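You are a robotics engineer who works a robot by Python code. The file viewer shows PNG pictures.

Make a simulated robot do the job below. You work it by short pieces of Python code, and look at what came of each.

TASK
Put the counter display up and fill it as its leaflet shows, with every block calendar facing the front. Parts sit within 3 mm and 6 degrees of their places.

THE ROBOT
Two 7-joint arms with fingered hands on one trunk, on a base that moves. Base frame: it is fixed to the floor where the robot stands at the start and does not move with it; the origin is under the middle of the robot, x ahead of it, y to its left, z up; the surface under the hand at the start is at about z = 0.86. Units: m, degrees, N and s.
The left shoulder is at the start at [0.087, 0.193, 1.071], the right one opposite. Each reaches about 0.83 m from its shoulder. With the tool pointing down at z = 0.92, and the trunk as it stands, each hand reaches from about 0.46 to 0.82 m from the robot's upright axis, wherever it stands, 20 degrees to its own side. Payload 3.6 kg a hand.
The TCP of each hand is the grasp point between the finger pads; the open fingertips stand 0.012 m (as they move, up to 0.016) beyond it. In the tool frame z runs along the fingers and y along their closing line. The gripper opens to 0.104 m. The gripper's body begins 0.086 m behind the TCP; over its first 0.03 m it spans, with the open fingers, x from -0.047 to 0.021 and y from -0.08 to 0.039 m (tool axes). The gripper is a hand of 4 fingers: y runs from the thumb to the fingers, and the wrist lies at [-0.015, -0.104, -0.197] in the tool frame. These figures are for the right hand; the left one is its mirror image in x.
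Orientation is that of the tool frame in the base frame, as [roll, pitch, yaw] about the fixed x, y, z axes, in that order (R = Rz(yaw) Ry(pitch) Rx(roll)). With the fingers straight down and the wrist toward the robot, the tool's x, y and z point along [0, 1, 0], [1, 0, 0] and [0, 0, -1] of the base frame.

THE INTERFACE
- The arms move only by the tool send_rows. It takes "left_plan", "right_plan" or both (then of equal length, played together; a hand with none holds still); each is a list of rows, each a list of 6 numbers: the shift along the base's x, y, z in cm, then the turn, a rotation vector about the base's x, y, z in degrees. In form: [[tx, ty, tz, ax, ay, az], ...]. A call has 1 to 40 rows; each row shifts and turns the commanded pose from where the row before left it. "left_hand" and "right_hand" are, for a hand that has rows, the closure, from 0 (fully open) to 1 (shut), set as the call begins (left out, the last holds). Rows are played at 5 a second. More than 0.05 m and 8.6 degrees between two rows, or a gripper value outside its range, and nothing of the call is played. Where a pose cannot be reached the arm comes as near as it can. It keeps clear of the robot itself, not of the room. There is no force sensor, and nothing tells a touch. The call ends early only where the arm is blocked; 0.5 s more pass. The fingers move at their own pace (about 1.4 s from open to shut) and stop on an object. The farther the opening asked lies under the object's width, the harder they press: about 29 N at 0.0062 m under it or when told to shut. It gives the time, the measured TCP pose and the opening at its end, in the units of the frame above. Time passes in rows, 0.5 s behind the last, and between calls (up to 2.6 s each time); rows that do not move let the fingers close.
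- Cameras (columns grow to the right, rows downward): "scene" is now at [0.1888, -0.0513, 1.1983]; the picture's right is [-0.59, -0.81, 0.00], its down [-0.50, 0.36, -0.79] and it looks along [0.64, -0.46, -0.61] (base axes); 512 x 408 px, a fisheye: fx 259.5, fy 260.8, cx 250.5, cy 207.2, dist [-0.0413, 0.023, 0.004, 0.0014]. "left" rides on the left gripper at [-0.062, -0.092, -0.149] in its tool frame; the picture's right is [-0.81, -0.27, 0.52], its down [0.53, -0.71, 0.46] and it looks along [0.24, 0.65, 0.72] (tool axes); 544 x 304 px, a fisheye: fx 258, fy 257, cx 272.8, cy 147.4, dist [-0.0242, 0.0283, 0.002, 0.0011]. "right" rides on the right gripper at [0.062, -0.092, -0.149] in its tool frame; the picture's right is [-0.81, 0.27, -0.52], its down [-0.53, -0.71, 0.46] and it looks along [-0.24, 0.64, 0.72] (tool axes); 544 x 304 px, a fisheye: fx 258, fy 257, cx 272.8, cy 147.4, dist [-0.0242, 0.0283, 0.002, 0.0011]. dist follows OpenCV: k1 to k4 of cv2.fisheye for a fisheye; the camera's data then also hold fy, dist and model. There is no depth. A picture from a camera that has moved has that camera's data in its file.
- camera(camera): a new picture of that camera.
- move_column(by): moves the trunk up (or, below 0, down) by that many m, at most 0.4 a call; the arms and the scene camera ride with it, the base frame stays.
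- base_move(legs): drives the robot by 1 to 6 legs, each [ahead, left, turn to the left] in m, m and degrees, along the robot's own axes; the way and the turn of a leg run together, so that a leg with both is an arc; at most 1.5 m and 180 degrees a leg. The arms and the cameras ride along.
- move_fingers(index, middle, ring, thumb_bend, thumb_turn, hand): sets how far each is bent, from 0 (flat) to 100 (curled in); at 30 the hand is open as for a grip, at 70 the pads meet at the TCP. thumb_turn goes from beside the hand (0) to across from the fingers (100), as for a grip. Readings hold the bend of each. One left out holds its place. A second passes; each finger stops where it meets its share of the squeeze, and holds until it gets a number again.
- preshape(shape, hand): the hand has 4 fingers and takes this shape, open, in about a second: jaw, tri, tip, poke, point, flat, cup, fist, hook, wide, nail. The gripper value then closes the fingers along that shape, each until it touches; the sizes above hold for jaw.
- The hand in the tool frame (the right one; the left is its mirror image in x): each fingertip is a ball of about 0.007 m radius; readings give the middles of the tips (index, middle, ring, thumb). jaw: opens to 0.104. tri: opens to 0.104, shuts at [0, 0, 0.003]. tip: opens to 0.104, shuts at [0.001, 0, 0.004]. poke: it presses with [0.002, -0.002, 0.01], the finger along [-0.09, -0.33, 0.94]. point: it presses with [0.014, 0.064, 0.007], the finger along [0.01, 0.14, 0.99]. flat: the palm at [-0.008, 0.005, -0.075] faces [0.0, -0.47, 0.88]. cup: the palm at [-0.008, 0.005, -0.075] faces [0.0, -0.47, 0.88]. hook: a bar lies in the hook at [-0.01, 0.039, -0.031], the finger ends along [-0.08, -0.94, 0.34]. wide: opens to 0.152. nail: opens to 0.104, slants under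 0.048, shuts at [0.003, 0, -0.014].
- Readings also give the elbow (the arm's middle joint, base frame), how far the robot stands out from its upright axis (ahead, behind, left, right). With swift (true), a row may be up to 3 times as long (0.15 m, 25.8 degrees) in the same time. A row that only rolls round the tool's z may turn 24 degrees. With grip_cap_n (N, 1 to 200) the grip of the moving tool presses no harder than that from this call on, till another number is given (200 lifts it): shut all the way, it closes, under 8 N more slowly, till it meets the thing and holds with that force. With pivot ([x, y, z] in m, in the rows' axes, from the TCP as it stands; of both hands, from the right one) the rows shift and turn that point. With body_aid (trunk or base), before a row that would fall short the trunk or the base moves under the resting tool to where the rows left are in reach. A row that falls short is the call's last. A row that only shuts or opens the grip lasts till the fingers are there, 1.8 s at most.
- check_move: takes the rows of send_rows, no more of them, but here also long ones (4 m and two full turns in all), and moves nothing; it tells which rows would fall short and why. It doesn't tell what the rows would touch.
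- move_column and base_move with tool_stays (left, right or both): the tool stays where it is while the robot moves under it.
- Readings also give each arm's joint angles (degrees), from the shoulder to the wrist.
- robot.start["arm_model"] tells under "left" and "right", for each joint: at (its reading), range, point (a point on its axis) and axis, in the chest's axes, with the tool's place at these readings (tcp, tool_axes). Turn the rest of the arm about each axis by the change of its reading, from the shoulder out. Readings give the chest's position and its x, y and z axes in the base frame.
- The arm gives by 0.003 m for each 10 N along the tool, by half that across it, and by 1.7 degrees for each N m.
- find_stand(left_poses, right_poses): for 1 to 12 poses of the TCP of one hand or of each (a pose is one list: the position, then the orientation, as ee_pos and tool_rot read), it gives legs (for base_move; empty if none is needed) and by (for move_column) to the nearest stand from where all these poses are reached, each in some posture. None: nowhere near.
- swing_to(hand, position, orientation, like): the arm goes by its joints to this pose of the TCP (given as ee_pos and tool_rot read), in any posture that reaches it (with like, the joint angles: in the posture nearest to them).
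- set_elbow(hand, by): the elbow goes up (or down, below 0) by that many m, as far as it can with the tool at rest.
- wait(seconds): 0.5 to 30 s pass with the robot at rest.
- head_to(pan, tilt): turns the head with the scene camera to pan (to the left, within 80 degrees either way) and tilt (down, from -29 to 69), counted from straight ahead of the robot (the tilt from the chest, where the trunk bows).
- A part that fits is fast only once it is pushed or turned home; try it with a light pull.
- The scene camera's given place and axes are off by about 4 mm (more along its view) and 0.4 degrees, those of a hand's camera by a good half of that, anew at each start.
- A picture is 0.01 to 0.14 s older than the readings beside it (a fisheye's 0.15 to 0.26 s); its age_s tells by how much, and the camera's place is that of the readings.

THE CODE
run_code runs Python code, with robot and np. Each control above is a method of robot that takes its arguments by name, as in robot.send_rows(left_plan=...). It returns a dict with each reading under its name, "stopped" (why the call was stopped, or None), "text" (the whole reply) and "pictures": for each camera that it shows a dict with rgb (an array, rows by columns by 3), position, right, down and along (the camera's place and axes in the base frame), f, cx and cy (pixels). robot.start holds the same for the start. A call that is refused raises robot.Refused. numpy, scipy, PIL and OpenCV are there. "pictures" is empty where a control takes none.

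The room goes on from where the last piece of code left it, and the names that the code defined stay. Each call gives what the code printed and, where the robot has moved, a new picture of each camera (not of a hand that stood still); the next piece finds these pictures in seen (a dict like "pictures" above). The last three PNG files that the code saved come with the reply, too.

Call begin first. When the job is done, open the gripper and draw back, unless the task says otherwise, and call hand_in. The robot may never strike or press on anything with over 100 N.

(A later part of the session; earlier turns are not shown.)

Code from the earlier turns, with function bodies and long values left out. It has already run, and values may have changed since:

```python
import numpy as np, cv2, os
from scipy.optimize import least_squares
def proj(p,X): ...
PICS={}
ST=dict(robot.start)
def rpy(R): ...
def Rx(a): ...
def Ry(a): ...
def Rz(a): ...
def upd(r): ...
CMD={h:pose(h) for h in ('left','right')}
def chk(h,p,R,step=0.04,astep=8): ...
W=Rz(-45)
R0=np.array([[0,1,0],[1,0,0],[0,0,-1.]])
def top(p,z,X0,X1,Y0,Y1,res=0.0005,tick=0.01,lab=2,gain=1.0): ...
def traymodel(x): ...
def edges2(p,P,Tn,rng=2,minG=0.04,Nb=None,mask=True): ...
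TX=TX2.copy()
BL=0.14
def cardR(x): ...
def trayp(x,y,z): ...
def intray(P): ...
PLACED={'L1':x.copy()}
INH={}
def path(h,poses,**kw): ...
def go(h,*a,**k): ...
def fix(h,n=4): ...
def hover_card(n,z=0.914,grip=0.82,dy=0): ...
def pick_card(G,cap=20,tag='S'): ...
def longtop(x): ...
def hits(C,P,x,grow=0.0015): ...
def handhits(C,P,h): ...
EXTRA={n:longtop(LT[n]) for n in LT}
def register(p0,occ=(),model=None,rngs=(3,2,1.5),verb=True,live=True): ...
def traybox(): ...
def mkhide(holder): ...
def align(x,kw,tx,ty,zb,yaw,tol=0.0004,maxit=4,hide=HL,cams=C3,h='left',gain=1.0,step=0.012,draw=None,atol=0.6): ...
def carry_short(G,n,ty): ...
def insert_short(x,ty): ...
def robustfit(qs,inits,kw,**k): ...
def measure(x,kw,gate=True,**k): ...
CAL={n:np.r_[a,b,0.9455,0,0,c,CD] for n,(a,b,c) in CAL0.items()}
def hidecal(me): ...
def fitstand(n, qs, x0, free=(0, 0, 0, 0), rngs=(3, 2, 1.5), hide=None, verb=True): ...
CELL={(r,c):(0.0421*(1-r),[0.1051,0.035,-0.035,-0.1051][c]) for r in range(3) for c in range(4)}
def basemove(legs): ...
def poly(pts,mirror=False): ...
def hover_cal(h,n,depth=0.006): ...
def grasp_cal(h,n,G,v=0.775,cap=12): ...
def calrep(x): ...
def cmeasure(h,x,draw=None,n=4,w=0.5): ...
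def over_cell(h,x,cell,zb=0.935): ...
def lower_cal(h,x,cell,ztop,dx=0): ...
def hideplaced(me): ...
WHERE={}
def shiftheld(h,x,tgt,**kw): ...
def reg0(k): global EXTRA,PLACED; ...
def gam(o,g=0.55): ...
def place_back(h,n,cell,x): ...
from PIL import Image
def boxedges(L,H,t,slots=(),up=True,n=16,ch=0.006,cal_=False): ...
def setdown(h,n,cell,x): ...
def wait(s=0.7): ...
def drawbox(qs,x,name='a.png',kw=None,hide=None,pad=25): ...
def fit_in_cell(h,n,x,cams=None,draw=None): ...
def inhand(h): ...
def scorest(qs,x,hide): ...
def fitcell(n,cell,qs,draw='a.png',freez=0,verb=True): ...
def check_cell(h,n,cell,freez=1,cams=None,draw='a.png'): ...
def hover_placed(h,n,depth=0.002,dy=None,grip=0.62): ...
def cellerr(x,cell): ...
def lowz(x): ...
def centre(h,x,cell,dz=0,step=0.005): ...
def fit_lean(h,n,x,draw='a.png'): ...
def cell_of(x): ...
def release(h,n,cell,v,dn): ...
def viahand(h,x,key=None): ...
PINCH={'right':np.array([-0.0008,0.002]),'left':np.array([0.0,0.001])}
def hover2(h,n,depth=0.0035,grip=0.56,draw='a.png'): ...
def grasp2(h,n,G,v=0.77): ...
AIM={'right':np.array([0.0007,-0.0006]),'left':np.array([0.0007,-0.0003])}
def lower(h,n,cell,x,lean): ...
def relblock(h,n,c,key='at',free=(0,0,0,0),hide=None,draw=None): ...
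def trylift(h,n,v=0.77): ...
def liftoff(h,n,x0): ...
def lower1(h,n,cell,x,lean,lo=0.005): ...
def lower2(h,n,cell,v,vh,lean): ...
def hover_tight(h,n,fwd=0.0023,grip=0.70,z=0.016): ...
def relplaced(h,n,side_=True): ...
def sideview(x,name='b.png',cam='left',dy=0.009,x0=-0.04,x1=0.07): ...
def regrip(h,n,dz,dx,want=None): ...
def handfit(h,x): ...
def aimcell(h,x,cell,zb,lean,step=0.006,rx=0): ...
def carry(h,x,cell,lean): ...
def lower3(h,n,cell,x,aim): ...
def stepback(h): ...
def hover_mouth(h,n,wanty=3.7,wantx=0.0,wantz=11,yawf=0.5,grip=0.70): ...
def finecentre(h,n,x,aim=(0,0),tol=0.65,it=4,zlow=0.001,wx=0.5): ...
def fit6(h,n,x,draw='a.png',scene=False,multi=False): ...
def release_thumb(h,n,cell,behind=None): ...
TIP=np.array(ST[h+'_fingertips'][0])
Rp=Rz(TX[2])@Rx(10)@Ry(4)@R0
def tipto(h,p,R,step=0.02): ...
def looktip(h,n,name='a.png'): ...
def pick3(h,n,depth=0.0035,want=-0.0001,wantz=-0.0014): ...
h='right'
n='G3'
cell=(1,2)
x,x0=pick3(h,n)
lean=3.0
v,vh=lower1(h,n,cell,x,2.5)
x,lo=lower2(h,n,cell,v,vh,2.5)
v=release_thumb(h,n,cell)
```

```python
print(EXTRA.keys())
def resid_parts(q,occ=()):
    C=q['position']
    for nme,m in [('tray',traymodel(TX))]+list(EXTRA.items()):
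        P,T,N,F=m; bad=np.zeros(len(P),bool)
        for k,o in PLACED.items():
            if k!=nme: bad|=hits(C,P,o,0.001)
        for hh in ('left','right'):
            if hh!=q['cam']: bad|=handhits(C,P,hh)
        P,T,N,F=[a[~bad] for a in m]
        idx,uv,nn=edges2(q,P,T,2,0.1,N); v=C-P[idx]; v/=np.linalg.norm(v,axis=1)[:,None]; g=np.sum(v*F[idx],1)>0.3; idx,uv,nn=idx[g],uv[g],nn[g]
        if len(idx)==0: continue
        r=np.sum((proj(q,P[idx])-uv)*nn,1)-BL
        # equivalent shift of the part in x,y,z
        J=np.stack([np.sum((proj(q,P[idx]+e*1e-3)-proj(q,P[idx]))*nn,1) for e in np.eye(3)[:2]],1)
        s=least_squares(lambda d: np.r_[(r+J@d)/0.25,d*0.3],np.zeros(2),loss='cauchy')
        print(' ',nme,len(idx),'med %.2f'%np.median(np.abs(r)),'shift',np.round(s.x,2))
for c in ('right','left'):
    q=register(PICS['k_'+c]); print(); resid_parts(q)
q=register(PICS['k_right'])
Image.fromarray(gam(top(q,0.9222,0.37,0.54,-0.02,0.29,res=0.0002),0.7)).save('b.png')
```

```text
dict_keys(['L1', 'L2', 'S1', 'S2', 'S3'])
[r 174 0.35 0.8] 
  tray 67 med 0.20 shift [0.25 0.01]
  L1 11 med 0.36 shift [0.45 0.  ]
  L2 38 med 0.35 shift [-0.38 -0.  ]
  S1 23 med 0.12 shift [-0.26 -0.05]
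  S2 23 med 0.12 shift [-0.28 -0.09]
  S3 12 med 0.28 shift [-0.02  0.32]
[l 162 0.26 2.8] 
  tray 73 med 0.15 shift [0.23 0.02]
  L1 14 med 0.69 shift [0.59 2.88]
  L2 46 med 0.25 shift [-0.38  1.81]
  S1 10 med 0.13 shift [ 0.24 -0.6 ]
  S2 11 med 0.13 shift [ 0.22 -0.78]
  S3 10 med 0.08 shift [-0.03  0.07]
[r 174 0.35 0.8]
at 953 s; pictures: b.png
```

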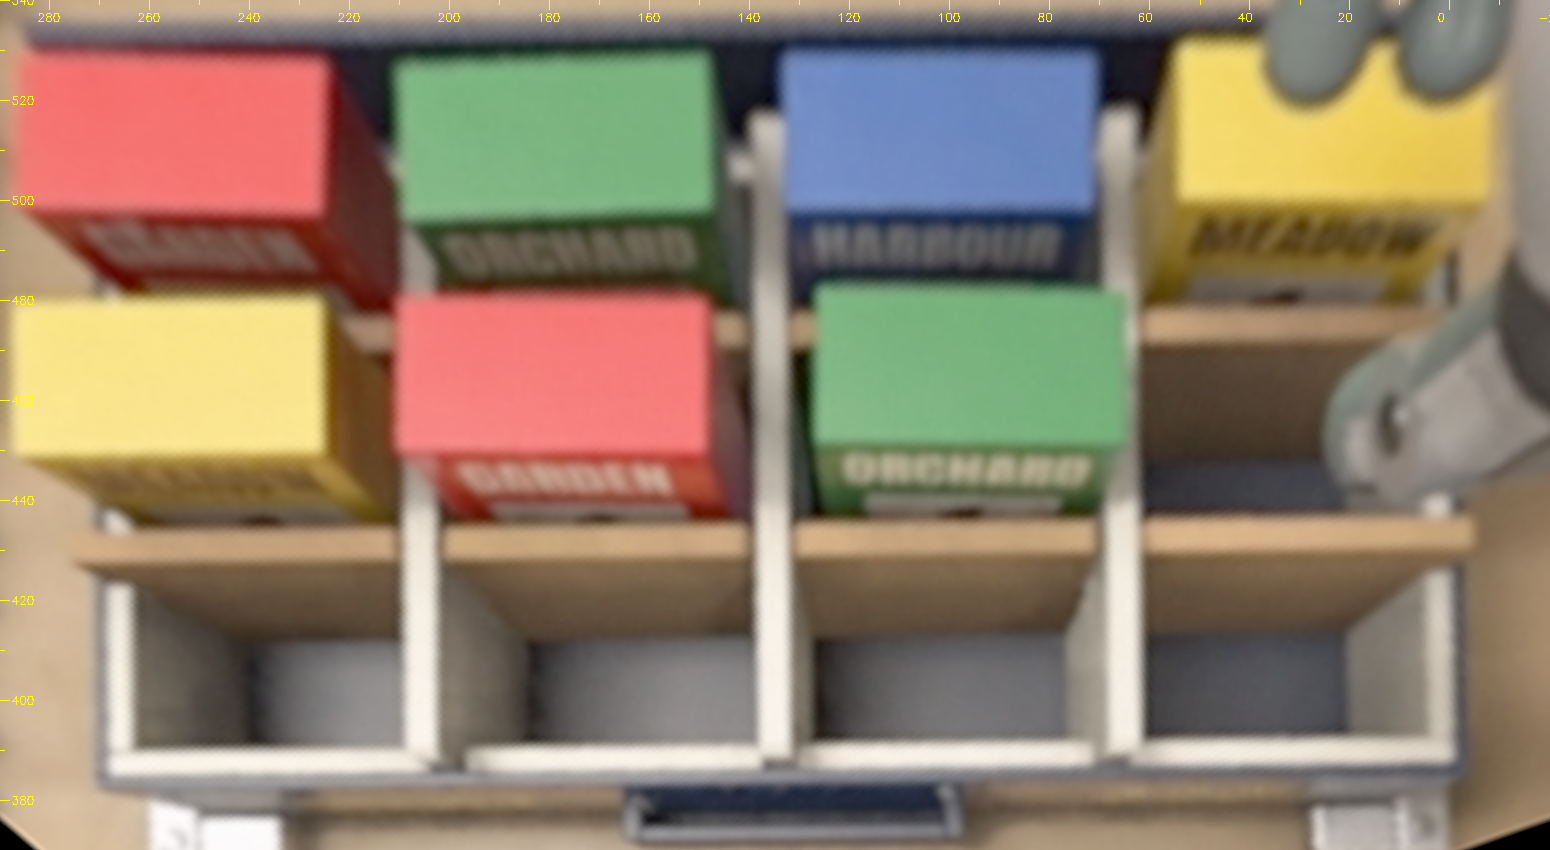

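```python
m=list(EXTRA['L2']); m[0]=m[0]+[-0.00065,0,0]; EXTRA['L2']=tuple(m); PLACED['L2'][0]-=0.00065
def point_ready(h,n,gap=0.012,dx=0.0,z=0.9335):
    global TIP,Rp
    s=1 if h=='right' else -1
    if CMD[h][0][2]<1.03: go(h,np.r_[CMD[h][0][:2],1.03],quiet=True)
    if ST[h+'_shape']!='point': upd(robot.preshape(shape='point',hand=h)); wait(0.8)
    TIP=np.array([0.0141*s,0.0627,-0.0003]); Rp=Rz(TX[2])@Rx(10*s)@Ry(4)@R0
    c=PLACED[n]; tgt=c[:3]+cardR(c)@[dx,-s*(c[6]+0.007+gap*0.5),0]; tgt[2]=z
    t=chk(h,tgt-Rp@TIP+[0,0,0.06],Rp); assert t.startswith('every'),t
    tipto(h,tgt+[0,0,0.07],Rp); tipto(h,tgt+[0,0,0.045],Rp,0.012); tipto(h,tgt+[0,0,0.032],Rp,0.01); fix(h,3)
    tipto(h,tgt+[0,0,0.01],Rp,0.008); tipto(h,tgt,Rp,0.004)
    return looktip(h,n)
def pushin(h,n,v,slope=0.0,stop=-0.0009,st=0.0007,maxit=12):
    s=1 if h=='right' else -1; cell=WHERE[n]; y0=v[1]
    go(h,CMD[h][0]+[0,0.003*s,0],step=0.0015,quiet=True); v1=looktip(h,n)
    for i in range(maxit):
        if s*(intray(v1[:3])[0,1]-CELL[cell][1])>stop: break
        touch=s*(v1[1]-y0)>0.0003
        d=st if touch else 0.001
        go(h,CMD[h][0]+[slope*d*touch,s*d,0],step=0.0005,quiet=True); v1=looktip(h,n)
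    go(h,CMD[h][0]+[0,-0.004*s,0],step=0.001,quiet=True); v1=looktip(h,n); PLACED[n]=v1
    return v1
def point_done(h,n):
    s=1 if h=='right' else -1
    go(h,CMD[h][0]+[0,-0.002*s,0.035],step=0.008,quiet=True); go(h,CMD[h][0]+[0,0,0.05],quiet=True)
    upd(robot.preshape(shape='tri',hand=h)); cell=WHERE[n]
    go(h,trayp(CELL[cell][0]-0.01,CELL[cell][1]-0.055*s,1.02),Rz(TX[2])@R0,grip=0.68,quiet=True)
    return check_cell(h,n,cell)
v=point_ready(h,n)
v=pushin(h,n,v,slope=0.15)
```

```text
fix right [-1.   0.7 -1.2] [-0.4  -0.2   0.16]
tip [ -0.3 -79.4 934.9] cmd [ -0.7 -79.4 933.5]
G3 in (1, 2) off mm [ 0.2 -3.9  0. ] yaw -1.7 score 33
tip [ -0.9 -75.7 933.7] cmd [ -0.7 -76.4 933.5]
G3 in (1, 2) off mm [ 0.2 -4.   0. ] yaw -1.4 score 34
tip [ -1.  -74.5 934. ] cmd [ -0.7 -75.4 933.5]
G3 in (1, 2) off mm [ 0.1 -4.1  0. ] yaw -1.7 score 37
tip [  0.7 -73.2 933.5] cmd [ -0.7 -74.4 933.5]
G3 in (1, 2) off mm [ 0.1 -3.7  0. ] yaw -1.8 score 34
tip [  1.4 -72.9 933.6] cmd [ -0.7 -73.4 933.5]
G3 in (1, 2) off mm [ 0.9 -2.6  0. ] yaw -0.1 score 38
tip [ -1.5 -72.1 933.8] cmd [ -0.5 -72.7 933.5]
G3 in (1, 2) off mm [ 0.8 -1.7  0. ] yaw -0.3 score 39
tip [ -1.4 -72.2 933.9] cmd [ -0.4 -72.  933.5]
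G3 in (1, 2) off mm [ 0.8 -1.7  0. ] yaw -0.2 score 39
tip [ -0.3 -71.1 934.1] cmd [ -0.3 -71.3 933.5]
G3 in (1, 2) off mm [ 0.3 -0.6  0. ] yaw -1.5 score 36
tip [  0.9 -74.8 934.1] cmd [ -0.4 -75.3 933.5]
G3 in (1, 2) off mm [ 0.2 -0.6  0. ] yaw -1.5 score 37
at 972 s; pictures: scene, right, a.png
```

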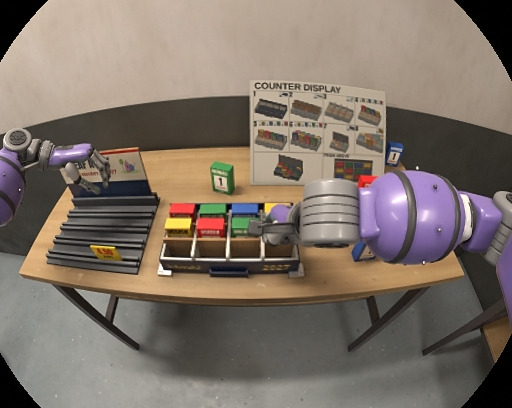

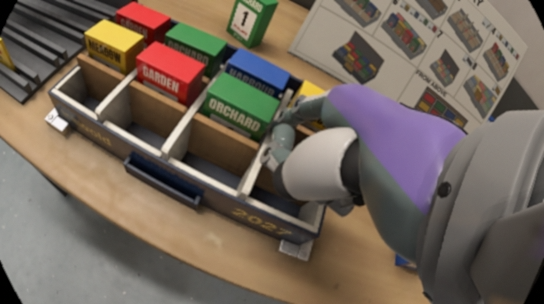

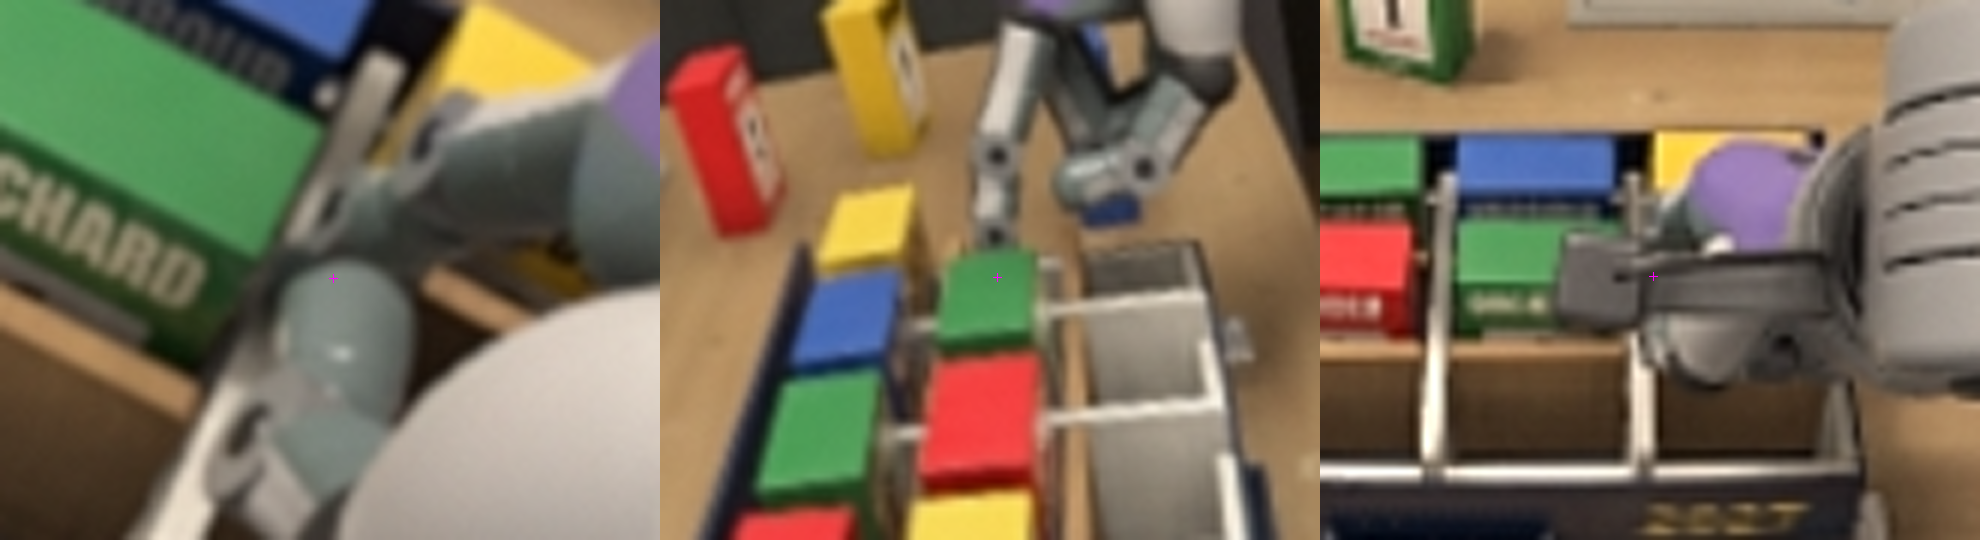

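```python
v=point_done(h,n)
qs=[register(PICS['k_'+c],verb=False) for c in ('right','left')]
PLACED['B1']=fitcell('B1',(0,2),qs,draw=None,freez=1)
n='B2'; cell=(1,3)
go(h,CMD[h][0]+[0,0,0.02],quiet=True)
x,x0=pick3(h,n,wantz=-0.002)
```

```text
G3 in (1, 2) off mm [ 0.3 -0.8  0.6] yaw -1.8 score 45
B1 in (0, 2) off mm [0.5 1.8 0.3] yaw -1.0 score 48
B2 70 res 0.39 [ 425.2 -177.1  943. ] yaw 4.9 [27.6 84.2 27.1]
rel [-1.4  0.6 32.8] shift [-1.3 -1.9  0. ] z err 0.3 dyaw 1.0
at height [-0.5  3.  -0.5]
at height [-0.3  2.5 -2.1]
60/0.26 sd [0.58 0.19 0.99] [0.11 0.2  0.24]
score 39 tilt [-0.4 -0.1  0.3] inhand (array([ 0.3, -0.6, -4.9]), array([-0.68, -0.31,  0.55])) 0.0238
at 990 s; pictures: scene, right, b.png, a.png
```

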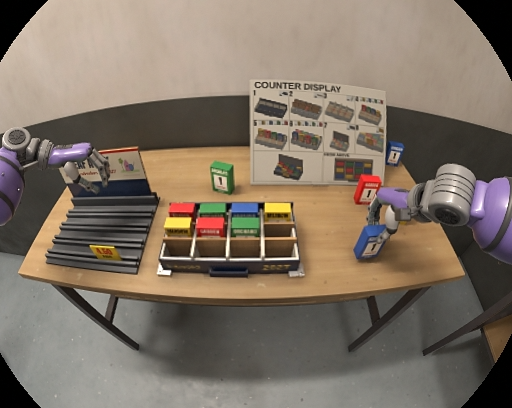

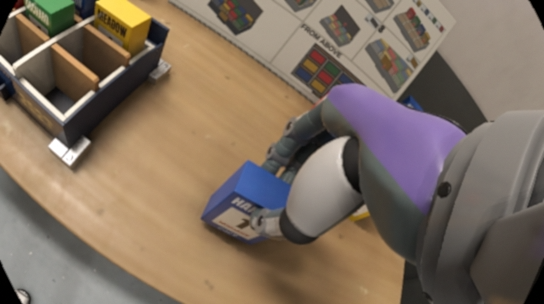

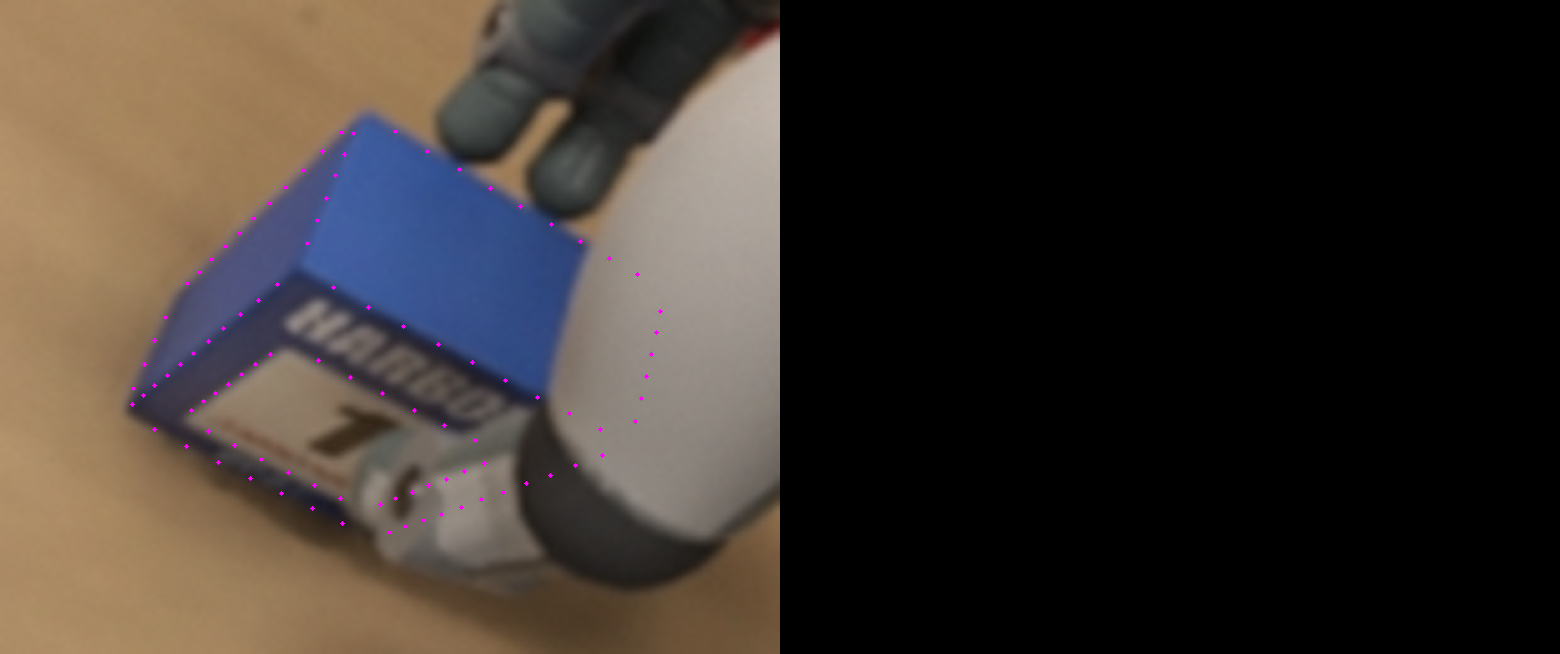

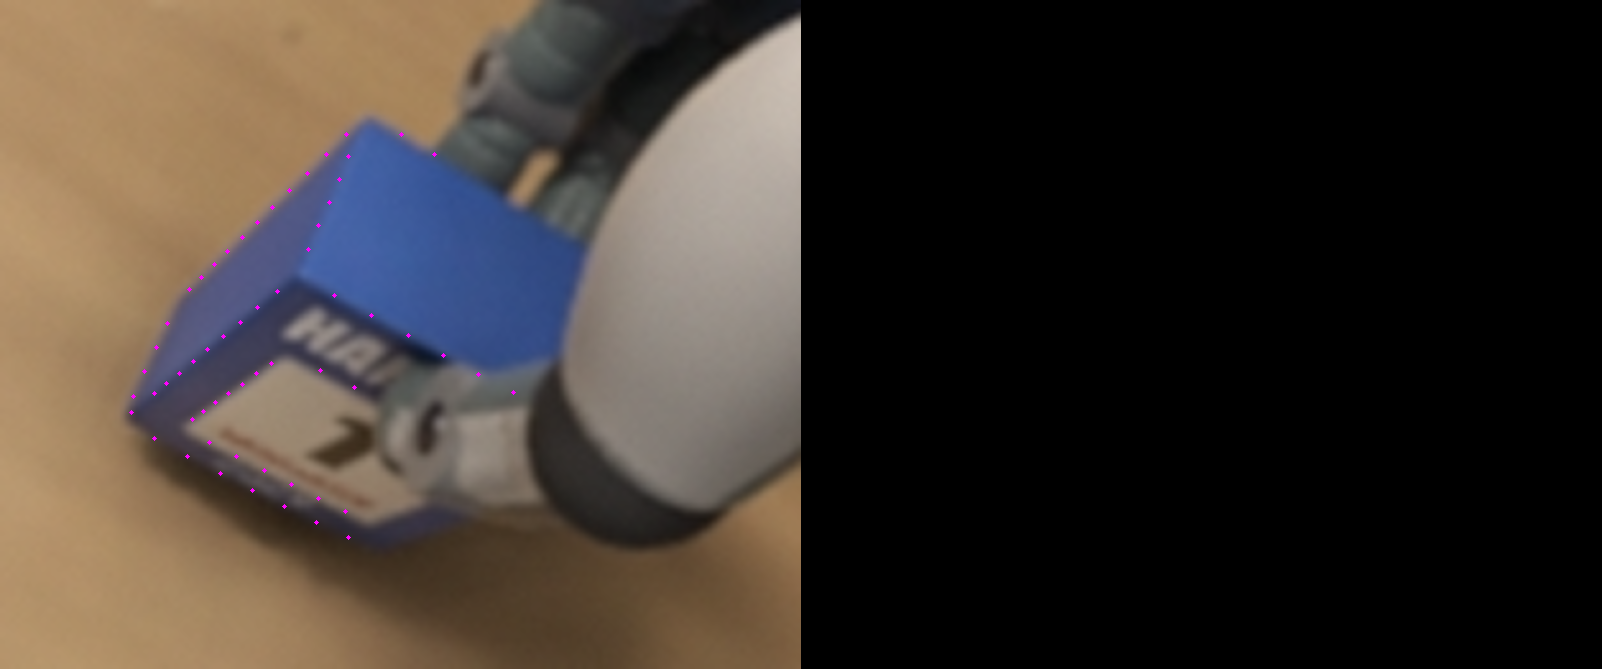

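```python
INH.clear(); AIM['right']=np.array([0.0004,-0.001])
x=liftoff(h,n,x0); lean=3.0
x=carry(h,x,cell,lean)
assert abs(x[3])<1.3 and abs(x[4]+lean)<1.0
v,vh=lower1(h,n,cell,x,2.5)
x,lo=lower2(h,n,cell,v,vh,2.5); sideview(x)
```

```text
[r 178 0.14 0.4] [l 161 0.21 2.5] [s 193 0.28 0.6] 66/0.31 57/0.71 50/0.55 sd [0.17 0.1  0.23] [0.1  0.12 0.24]
score 83 bottom [  -4.6 -132.8  964.6] [ -5.6 -77.6 965. ] top [  -1.4 -133.2 1048.8] [  -2.4  -78.  1049.1] ang [0.34 2.17 1.02] dims [27.6 84.2 27.1]
   (array([-0.5,  0.4,  4.7]), array([0.13, 1.66, 1.07]))
[r 166 0.15 0.8] [l 157 0.21 2.1] [s 181 0.26 0.6] 62/0.35 36/0.42 41/0.59 sd [0.22 0.1  0.3 ] [0.1  0.15 0.27]
score 85 bottom [  -1.  -133.9  935.9] [ -1.3 -78.7 935.8] top [  -3.9 -133.9 1020. ] [  -4.2  -78.7 1019.9] ang [-0.07 -1.99  0.34] dims [27.6 84.2 27.1]
   [ -1.2  -1.2 935.8] (array([-0.4,  0.5,  4.8]), array([0.02, 2.72, 1.47]))
[r 163 0.14 0.9] [l 157 0.22 2.1] [s 173 0.33 0.3] 56/0.55 69/0.42 34/0.47 sd [0.18 0.12 0.22] [0.13 0.14 0.25]
score 83 bottom [   1.9 -134.   925. ] [  0.5 -78.8 925. ] top [  -2.9 -134.2 1009. ] [  -4.3  -79.  1009. ] ang [ 0.02 -3.27  1.52] dims [27.6 84.2 27.1]
   [  1.2  -1.3 925. ] (array([-0.8,  1.3,  6.1]), array([0.26, 2.47, 3.13])) 0.0239
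[r 159 0.13 0.7] [l 157 0.22 2.1] [s 174 0.32 0.4] 64/0.46 57/0.70 43/0.48 sd [0.18 0.11 0.22] [0.11 0.14 0.26]
score 80 bottom [   0.4 -133.1  927.3] [  1.4 -77.9 927.4] top [  -3.3 -133.  1011.5] [  -2.3  -77.8 1011.5] ang [ 0.04 -2.56 -1.06] dims [27.6 84.2 27.1]
   [  0.9  -0.4 927.4] (array([-0.7,  1. ,  5.8]), array([0.16, 3.13, 1.86])) 0.0239
TCP-top [ 0.9 -2.4  4.8]
  fixed-tilt foot [  0.3  -0.7 867.9] low 4.2 | free [  2.9  -2.  869. ] [-1.  -4.4] vs [ 0.  -2.6] yaw -0.6 w 0.0239 sc 25
  via hand: foot [ -0.1  -0.5 868.5] low 4.8 [-0.  -2.6] yaw -1.1 | TCP z err 1.0
  fixed-tilt foot [  4.9  -2.6 858. ] low -5.6 | free [  4.3  -2.5 857.5] [ 0.2 -1.8] vs [-0.  -2.6] yaw -1.3 w 0.0239 sc 18
  via hand: foot [ -1.   -0.4 865.4] low 1.8 [ 0.  -2.5] yaw -1.0 | TCP z err 1.5
at 1004 s; pictures: scene, right, a.png, b.png
```

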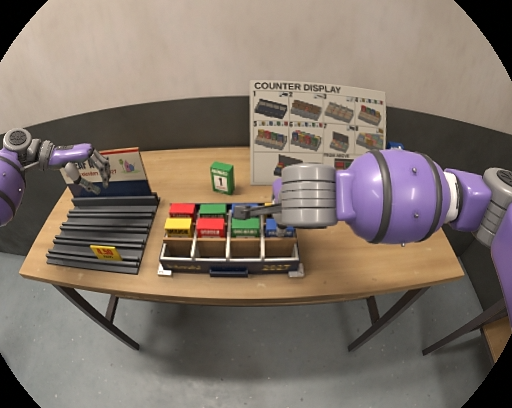

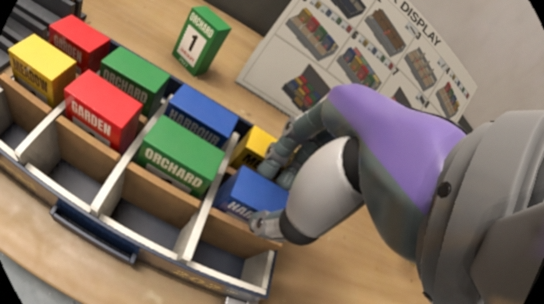

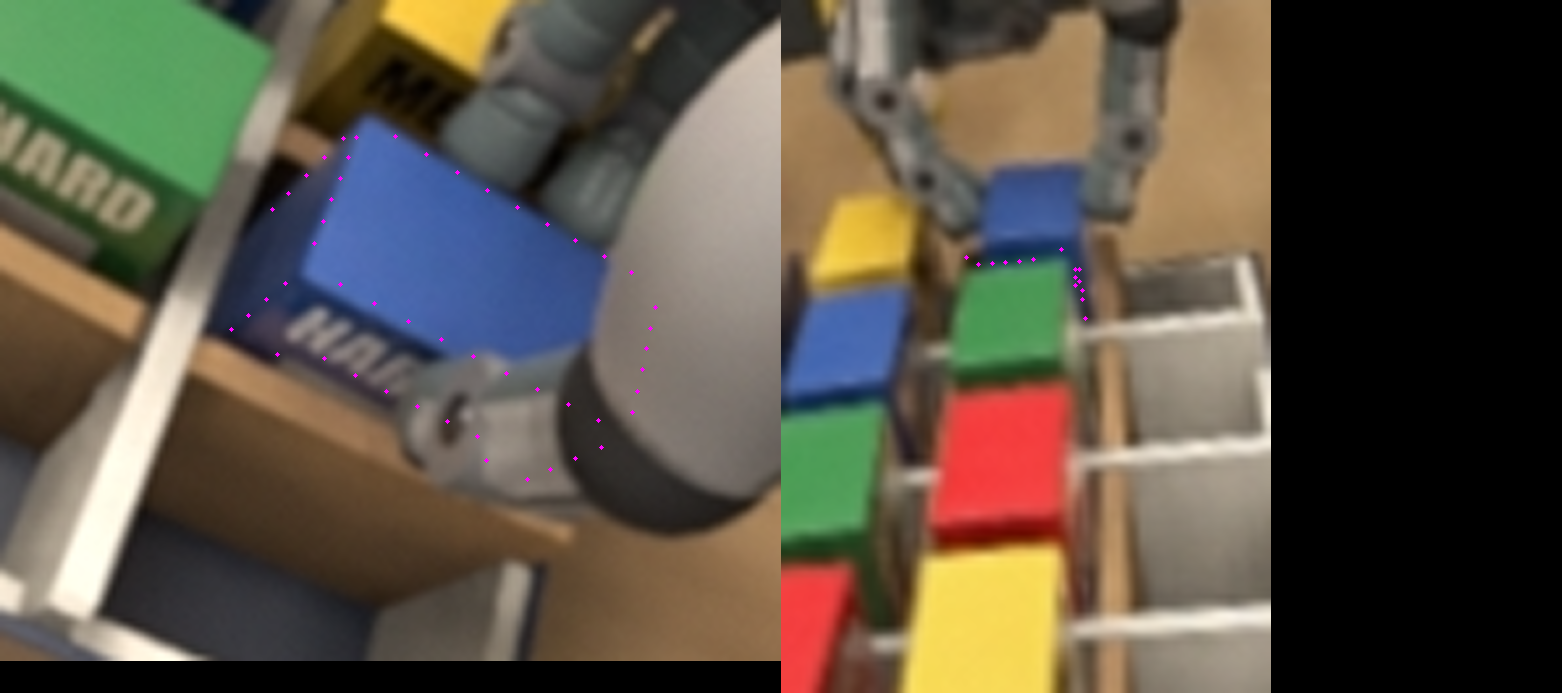

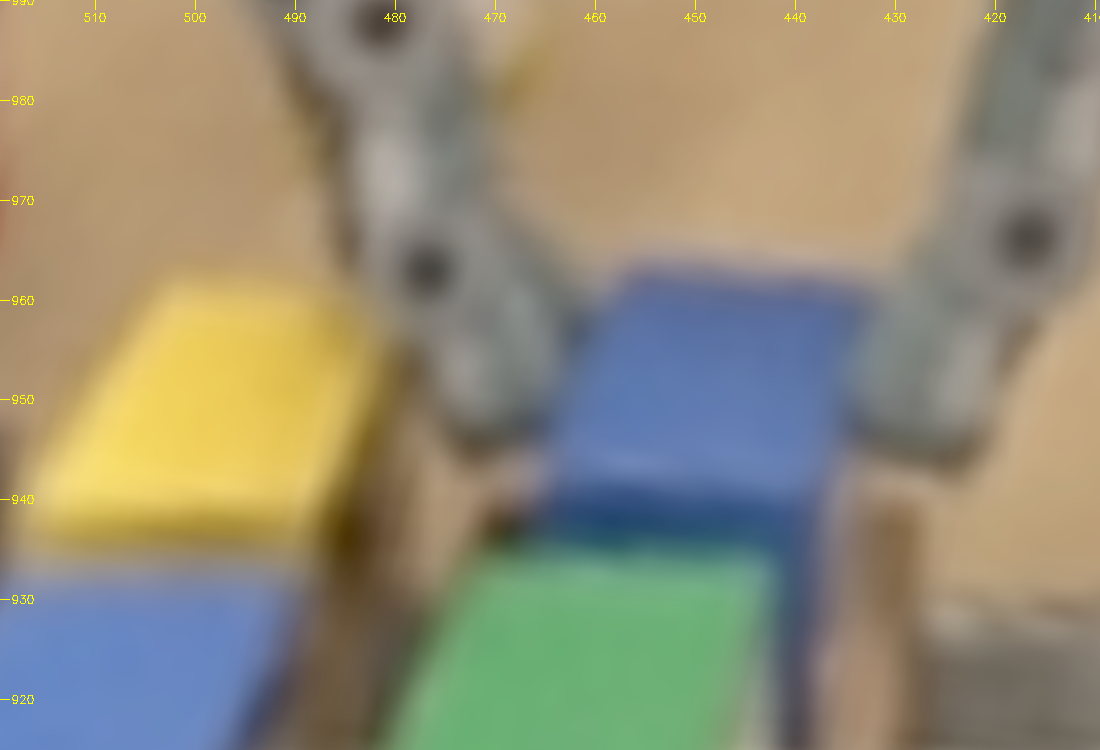

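```python
go(h,CMD[h][0]+[0.0011,-0.0003,0],step=0.001,quiet=True)
go(h,CMD[h][0]+[0,0,-0.0024],step=0.001,quiet=True)
v=release_thumb(h,n,cell)
```

```text
B2 in (1, 3) off mm [ 1.4 -2.   0.2] yaw -2.2 score 57
Y3 in (0, 3) off mm [1.  0.7 0.6] yaw -1.2 score 49
at 1012 s; pictures: scene, right, a.png
```

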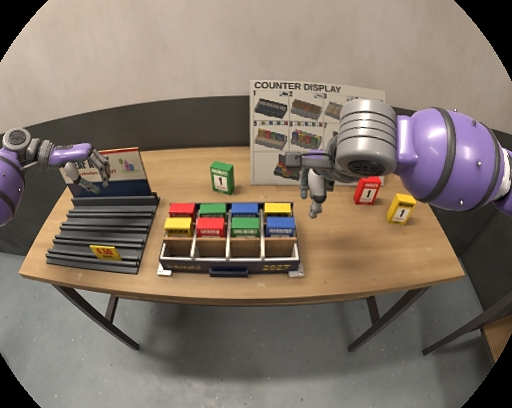

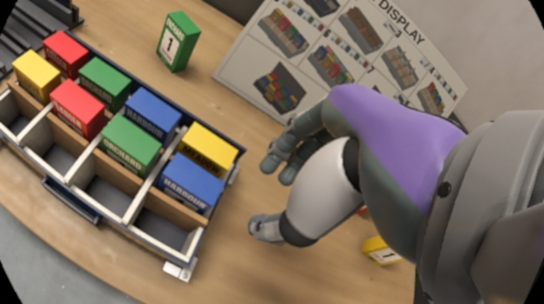

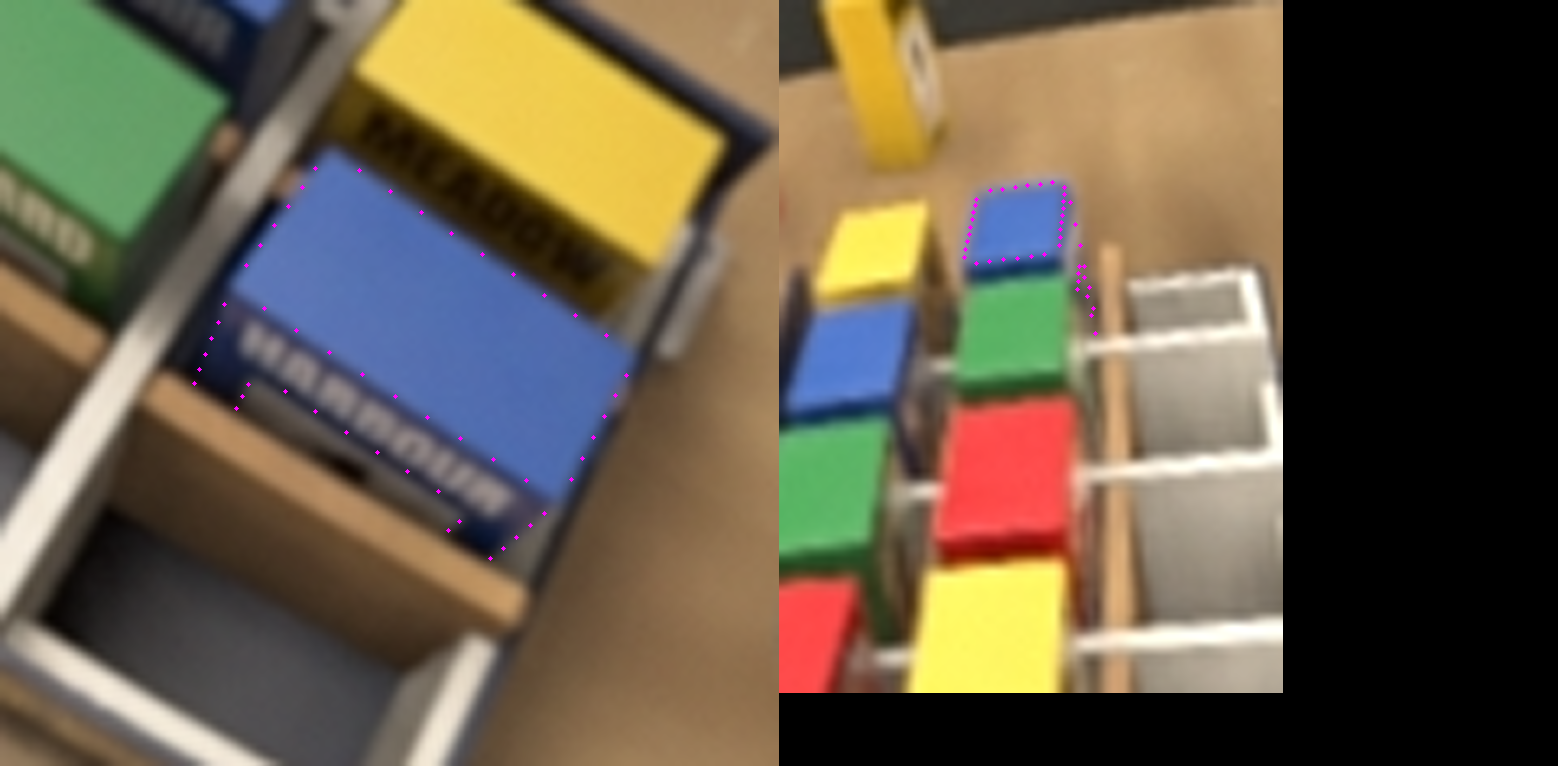

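```python
v=point_ready(h,n,dx=0.003,z=0.928)
v=pushin(h,n,v,slope=-0.1,stop=-0.0007)
v=point_done(h,n)
```

```text
fix right [-0.1  0.6  0. ] [ 0.2   0.2  -0.07]
tip [   3.7 -147.2  930.9] cmd [   2.9 -147.8  928. ]
B2 in (1, 3) off mm [ 1.2 -1.7  0. ] yaw -1.9 score 42
tip [   3.8 -144.5  930.7] cmd [   2.9 -144.8  928. ]
B2 in (1, 3) off mm [ 1.2 -1.7  0. ] yaw -2.1 score 45
tip [   3.3 -142.5  929.6] cmd [   2.9 -143.8  928. ]
B2 in (1, 3) off mm [ 1.2 -1.7  0. ] yaw -2.1 score 43
tip [   3.9 -143.   930.7] cmd [   2.9 -142.8  928. ]
B2 in (1, 3) off mm [ 1.3 -1.7  0. ] yaw -2.2 score 44
tip [   3.6 -142.1  930.9] cmd [   2.9 -141.8  928. ]
B2 in (1, 3) off mm [ 1.2 -1.1  0. ] yaw -2.2 score 43
tip [   1.7 -141.5  929.3] cmd [   2.9 -141.1  928. ]
B2 in (1, 3) off mm [ 0.9 -0.   0. ] yaw -2.9 score 42
tip [   4.  -145.9  929.4] cmd [   2.8 -145.1  928. ]
B2 in (1, 3) off mm [ 0.9 -0.2  0. ] yaw -2.7 score 40
B2 in (1, 3) off mm [ 1.1 -0.4  0.3] yaw -2.6 score 52
at 1032 s; pictures: scene, right, a.png
```

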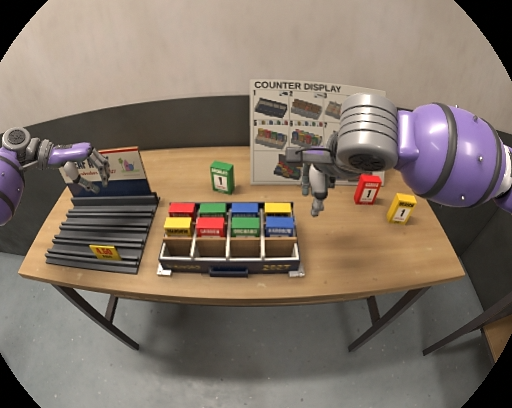

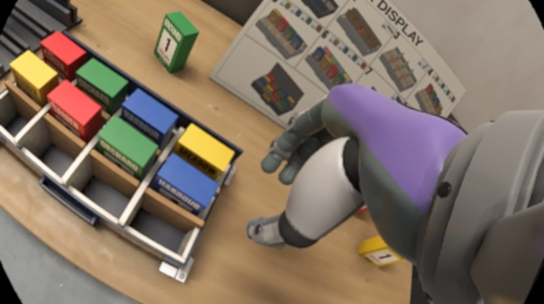

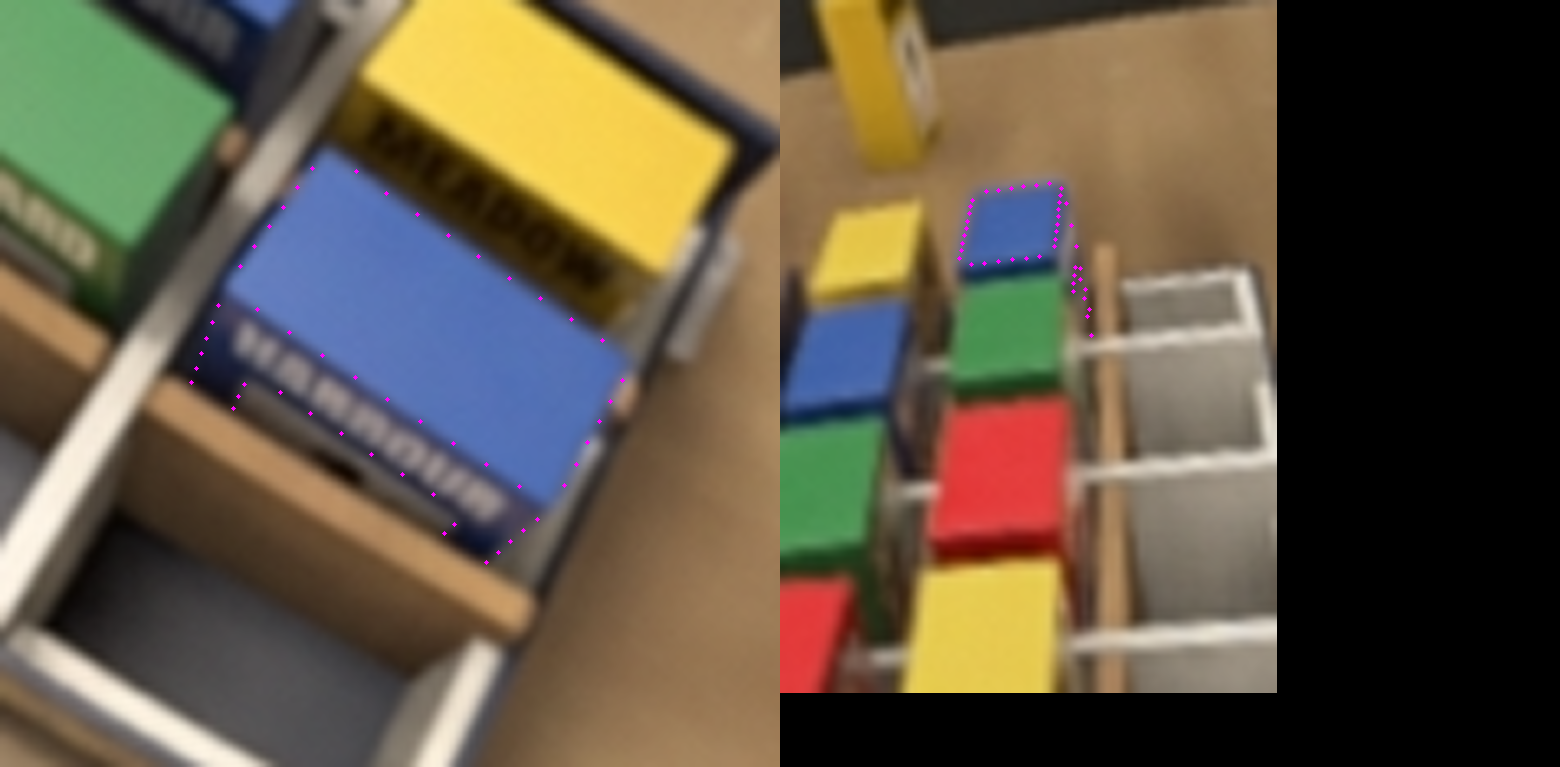

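```python
for k in ['B3','G1']:
    c=CAL[k]
    for dz in (0,0.115): print(k,dz,chk(h,c[:3]+[0,0,dz],Rz(c[5])@R0).split('\n')[0][:420])
def P6(p,R): return [float(v) for v in np.r_[W@np.array(p,float),rpy(W@R)]]
for ks in (['B3'],['G1'],['B3','G1']):
    ps=[P6(CAL[k][:3]+[0,0,dz],Rz(CAL[k][5])@R0) for k in ks for dz in (0,0.115)]
    r=robot.find_stand(right_poses=ps); print(ks,r['text'][:300])
c=CAL['G1']; print('left',chk('left',c[:3]+[0,0,0.115],Rz(c[5])@R0).split('\n')[0][:300])
print({k:v for k,v in ST.items() if 'stands' in k or 'robot' in k or 'trunk' in k or 'column' in k or 'chest' in k})
```

```text
B3 0 right hand would fall short: row 10, 11, 12, 13, 14 (row 10: the arm is stretched; short by 0.041 m and 1.0 degrees; no clear posture reaches the last pose from here; it does with the base 0.3 m ahead and 0.0 to the left; with body_aid the robot looks for a place from which the rows are in reach)
B3 0.115 right hand would fall short: row 10, 11, 12, 13, 14 (row 10: the arm is stretched; short by 0.039 m and 0.0 degrees; no clear posture reaches the last pose from here; it does with the base 0.3 m ahead and 0.0 to the left; with body_aid the robot looks for a place from which the rows are in reach)
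G1 0 right hand would fall short: row 8 (row 8: the arm is stretched; short by 0.032 m and 2.0 degrees; no clear posture reaches the last pose from here; it does with the base 0.1 m ahead and 0.0 to the left; with body_aid the robot looks for a place from which the rows are in reach)
G1 0.115 right hand would fall short: row 8 (row 8: the arm is stretched; short by 0.028 m and 2.0 degrees; no clear posture reaches the last pose from here; it does with the base 0.1 m ahead and 0.0 to the left; it does with the tool turned by [12.0, -28.0, 0.0] degrees about the base axes; with body_aid the robot looks for a place from which the rows are in reach)
['B3'] legs: [[0.3, -0.075, 0.0]]
by: 0.0
['G1'] legs: [[0.15, 0.075, 0.0]]
by: 0.0
['B3', 'G1'] legs: [[0.3, -0.075, 0.0]]
by: 0.0
left every row is in reach
{'trunk travel left (down, up)': [-0.45, 0.086], 'robot x, y, heading': [0.0175, 0.1, -44.9], 'stands out': [0.621, 0.26, 0.579, 0.457], 'chest position': [0.0434, 0.0719, 1.2257], 'chest axes': [[0.6511, -0.6459, -0.3987], [0.7043, 0.7099, 0.0], [0.283, -0.2808, 0.9171]]}
at 1032 s; pictures: scene
```

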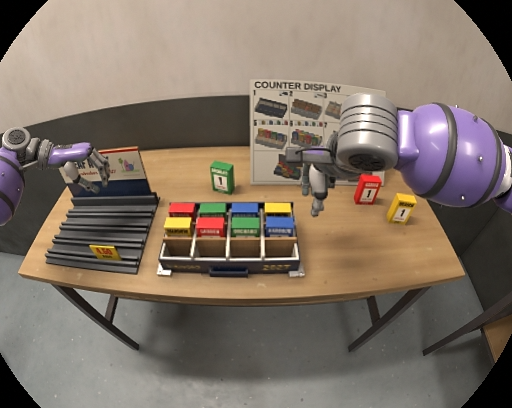

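```python
OBSL=(CMD['left'][0].copy(),CMD['left'][1].copy(),list(ST['left_joint angles']))
go('right',[0.42,-0.22,1.08],R0,quiet=True)
c=CAL['G1']
print(chk('left',[0.585,0.03,0.945],R0).split('\n')[0][:200]); print(chk('right',[0.585,0.03,1.06],R0).split('\n')[0][:200])
go('left',CMD['left'][0]+[0,0,0.07],quiet=True)
go('left',[0.53,0.30,1.10],quiet=True)
upd(robot.preshape(shape='tri',hand='left'))
go('left',c[:3]+[-0.02,0.02,0.13],Rz(c[5])@R0,grip=0.56)
print(ST['left_joint angles'],ST['left_elbow'])
```

```text
every row is in reach
every row is in reach
left at [0.6348 0.1875 1.0728] err mm [-0.2  0.5 -0.2] deg [ 0.2 -0.2 -0.1] w 0.046 t 1039.5
[103.3, 21.2, -58.3, 60.3, 60.4, -72.6, 10.3] [0.4668, 0.05, 1.1872]
at 1040 s; pictures: scene, right, left
```

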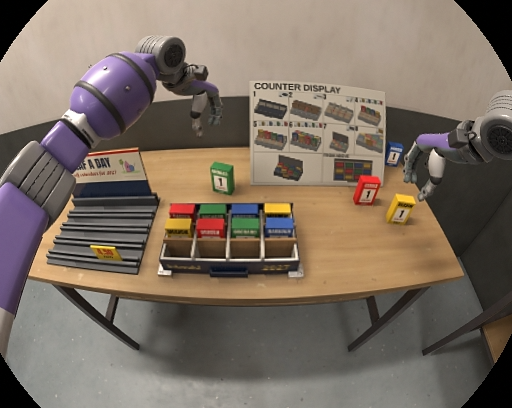

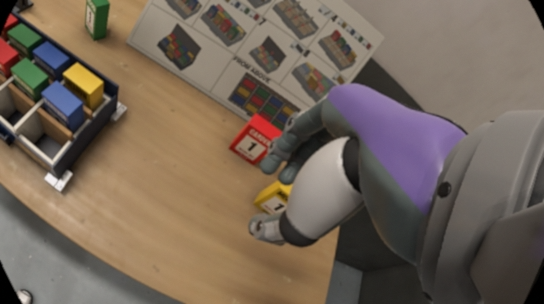

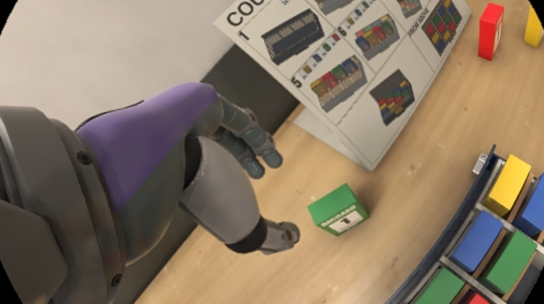

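```python
h='left'; n='G1'
PINCH['left']=np.array([0.0,0.001])
G,Rg=hover2(h,n,depth=0.009)
```

```text
G1 69 res 0.40 [655.2 166.3 943. ] yaw -22.2 [27.6 84.2 27.1]
rel [-0.3  2.1 22.9] shift [ 0.9 -0.7  0. ] z err 0.1 dyaw -0.2
at 1044 s; pictures: scene, left, a.png
```

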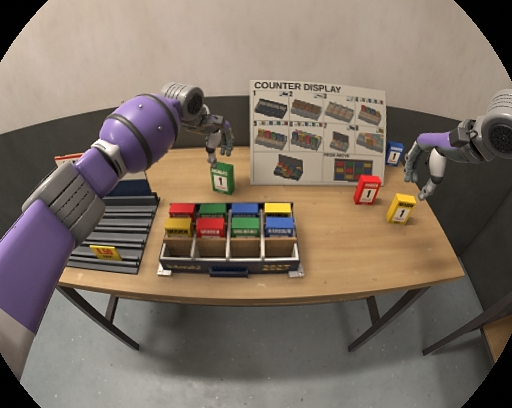

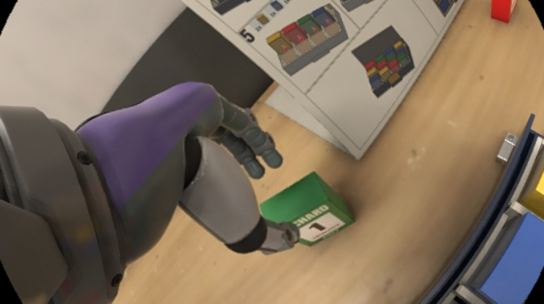

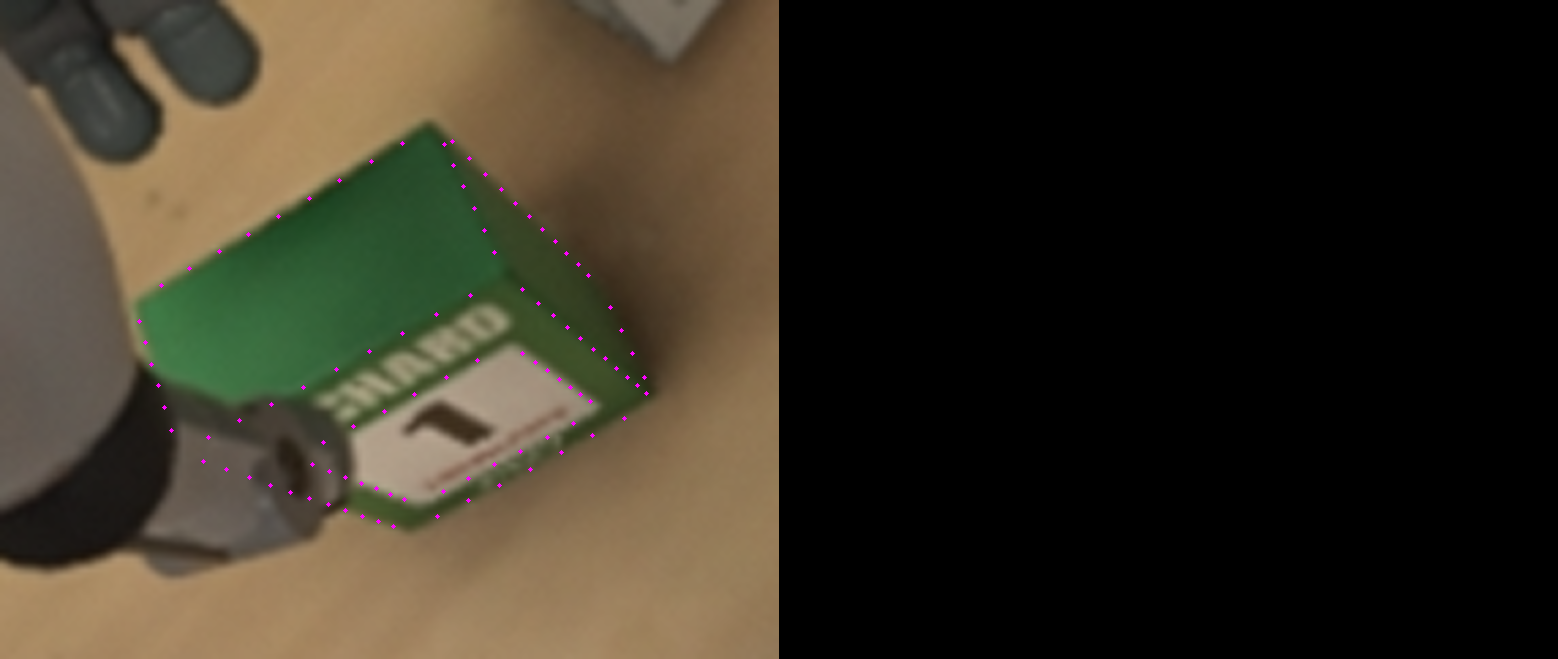

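```python
go(h,G,step=0.008,quiet=True)
x,x0=trylift(h,n,v=0.775)
assert abs(x[3])<4
z=CMD[h][0][2]
go(h,[0.605,0.15,z+0.003],R0,step=0.012,quiet=True); go(h,[0.592,0.03,z+0.003],R0,step=0.015,quiet=True)
x=handfit(h,x); print(x,lowz(x))
```

```text
53/0.27 sd [1.25 0.1  2.03] [0.2  0.35 0.31]
score 36 tilt [-0.9 -0.6 -2.3] inhand (array([-0. ,  1.9, -9.2]), array([-0.94, -0.72, -2.32])) 0.0254
59/0.30 sd [0.58 0.21 0.89] [0.12 0.23 0.24]
score 33 inhand (array([ -2.1,  -2.2, -16.6]), array([-0.16, -1.22,  1.59])) 0.0262
[ 0.5904  0.0308  0.9633 -0.2795 -1.2879  1.7597  0.0276  0.0842  0.0271] 0.8786872855651643
at 1054 s; pictures: scene, left, a.png
```

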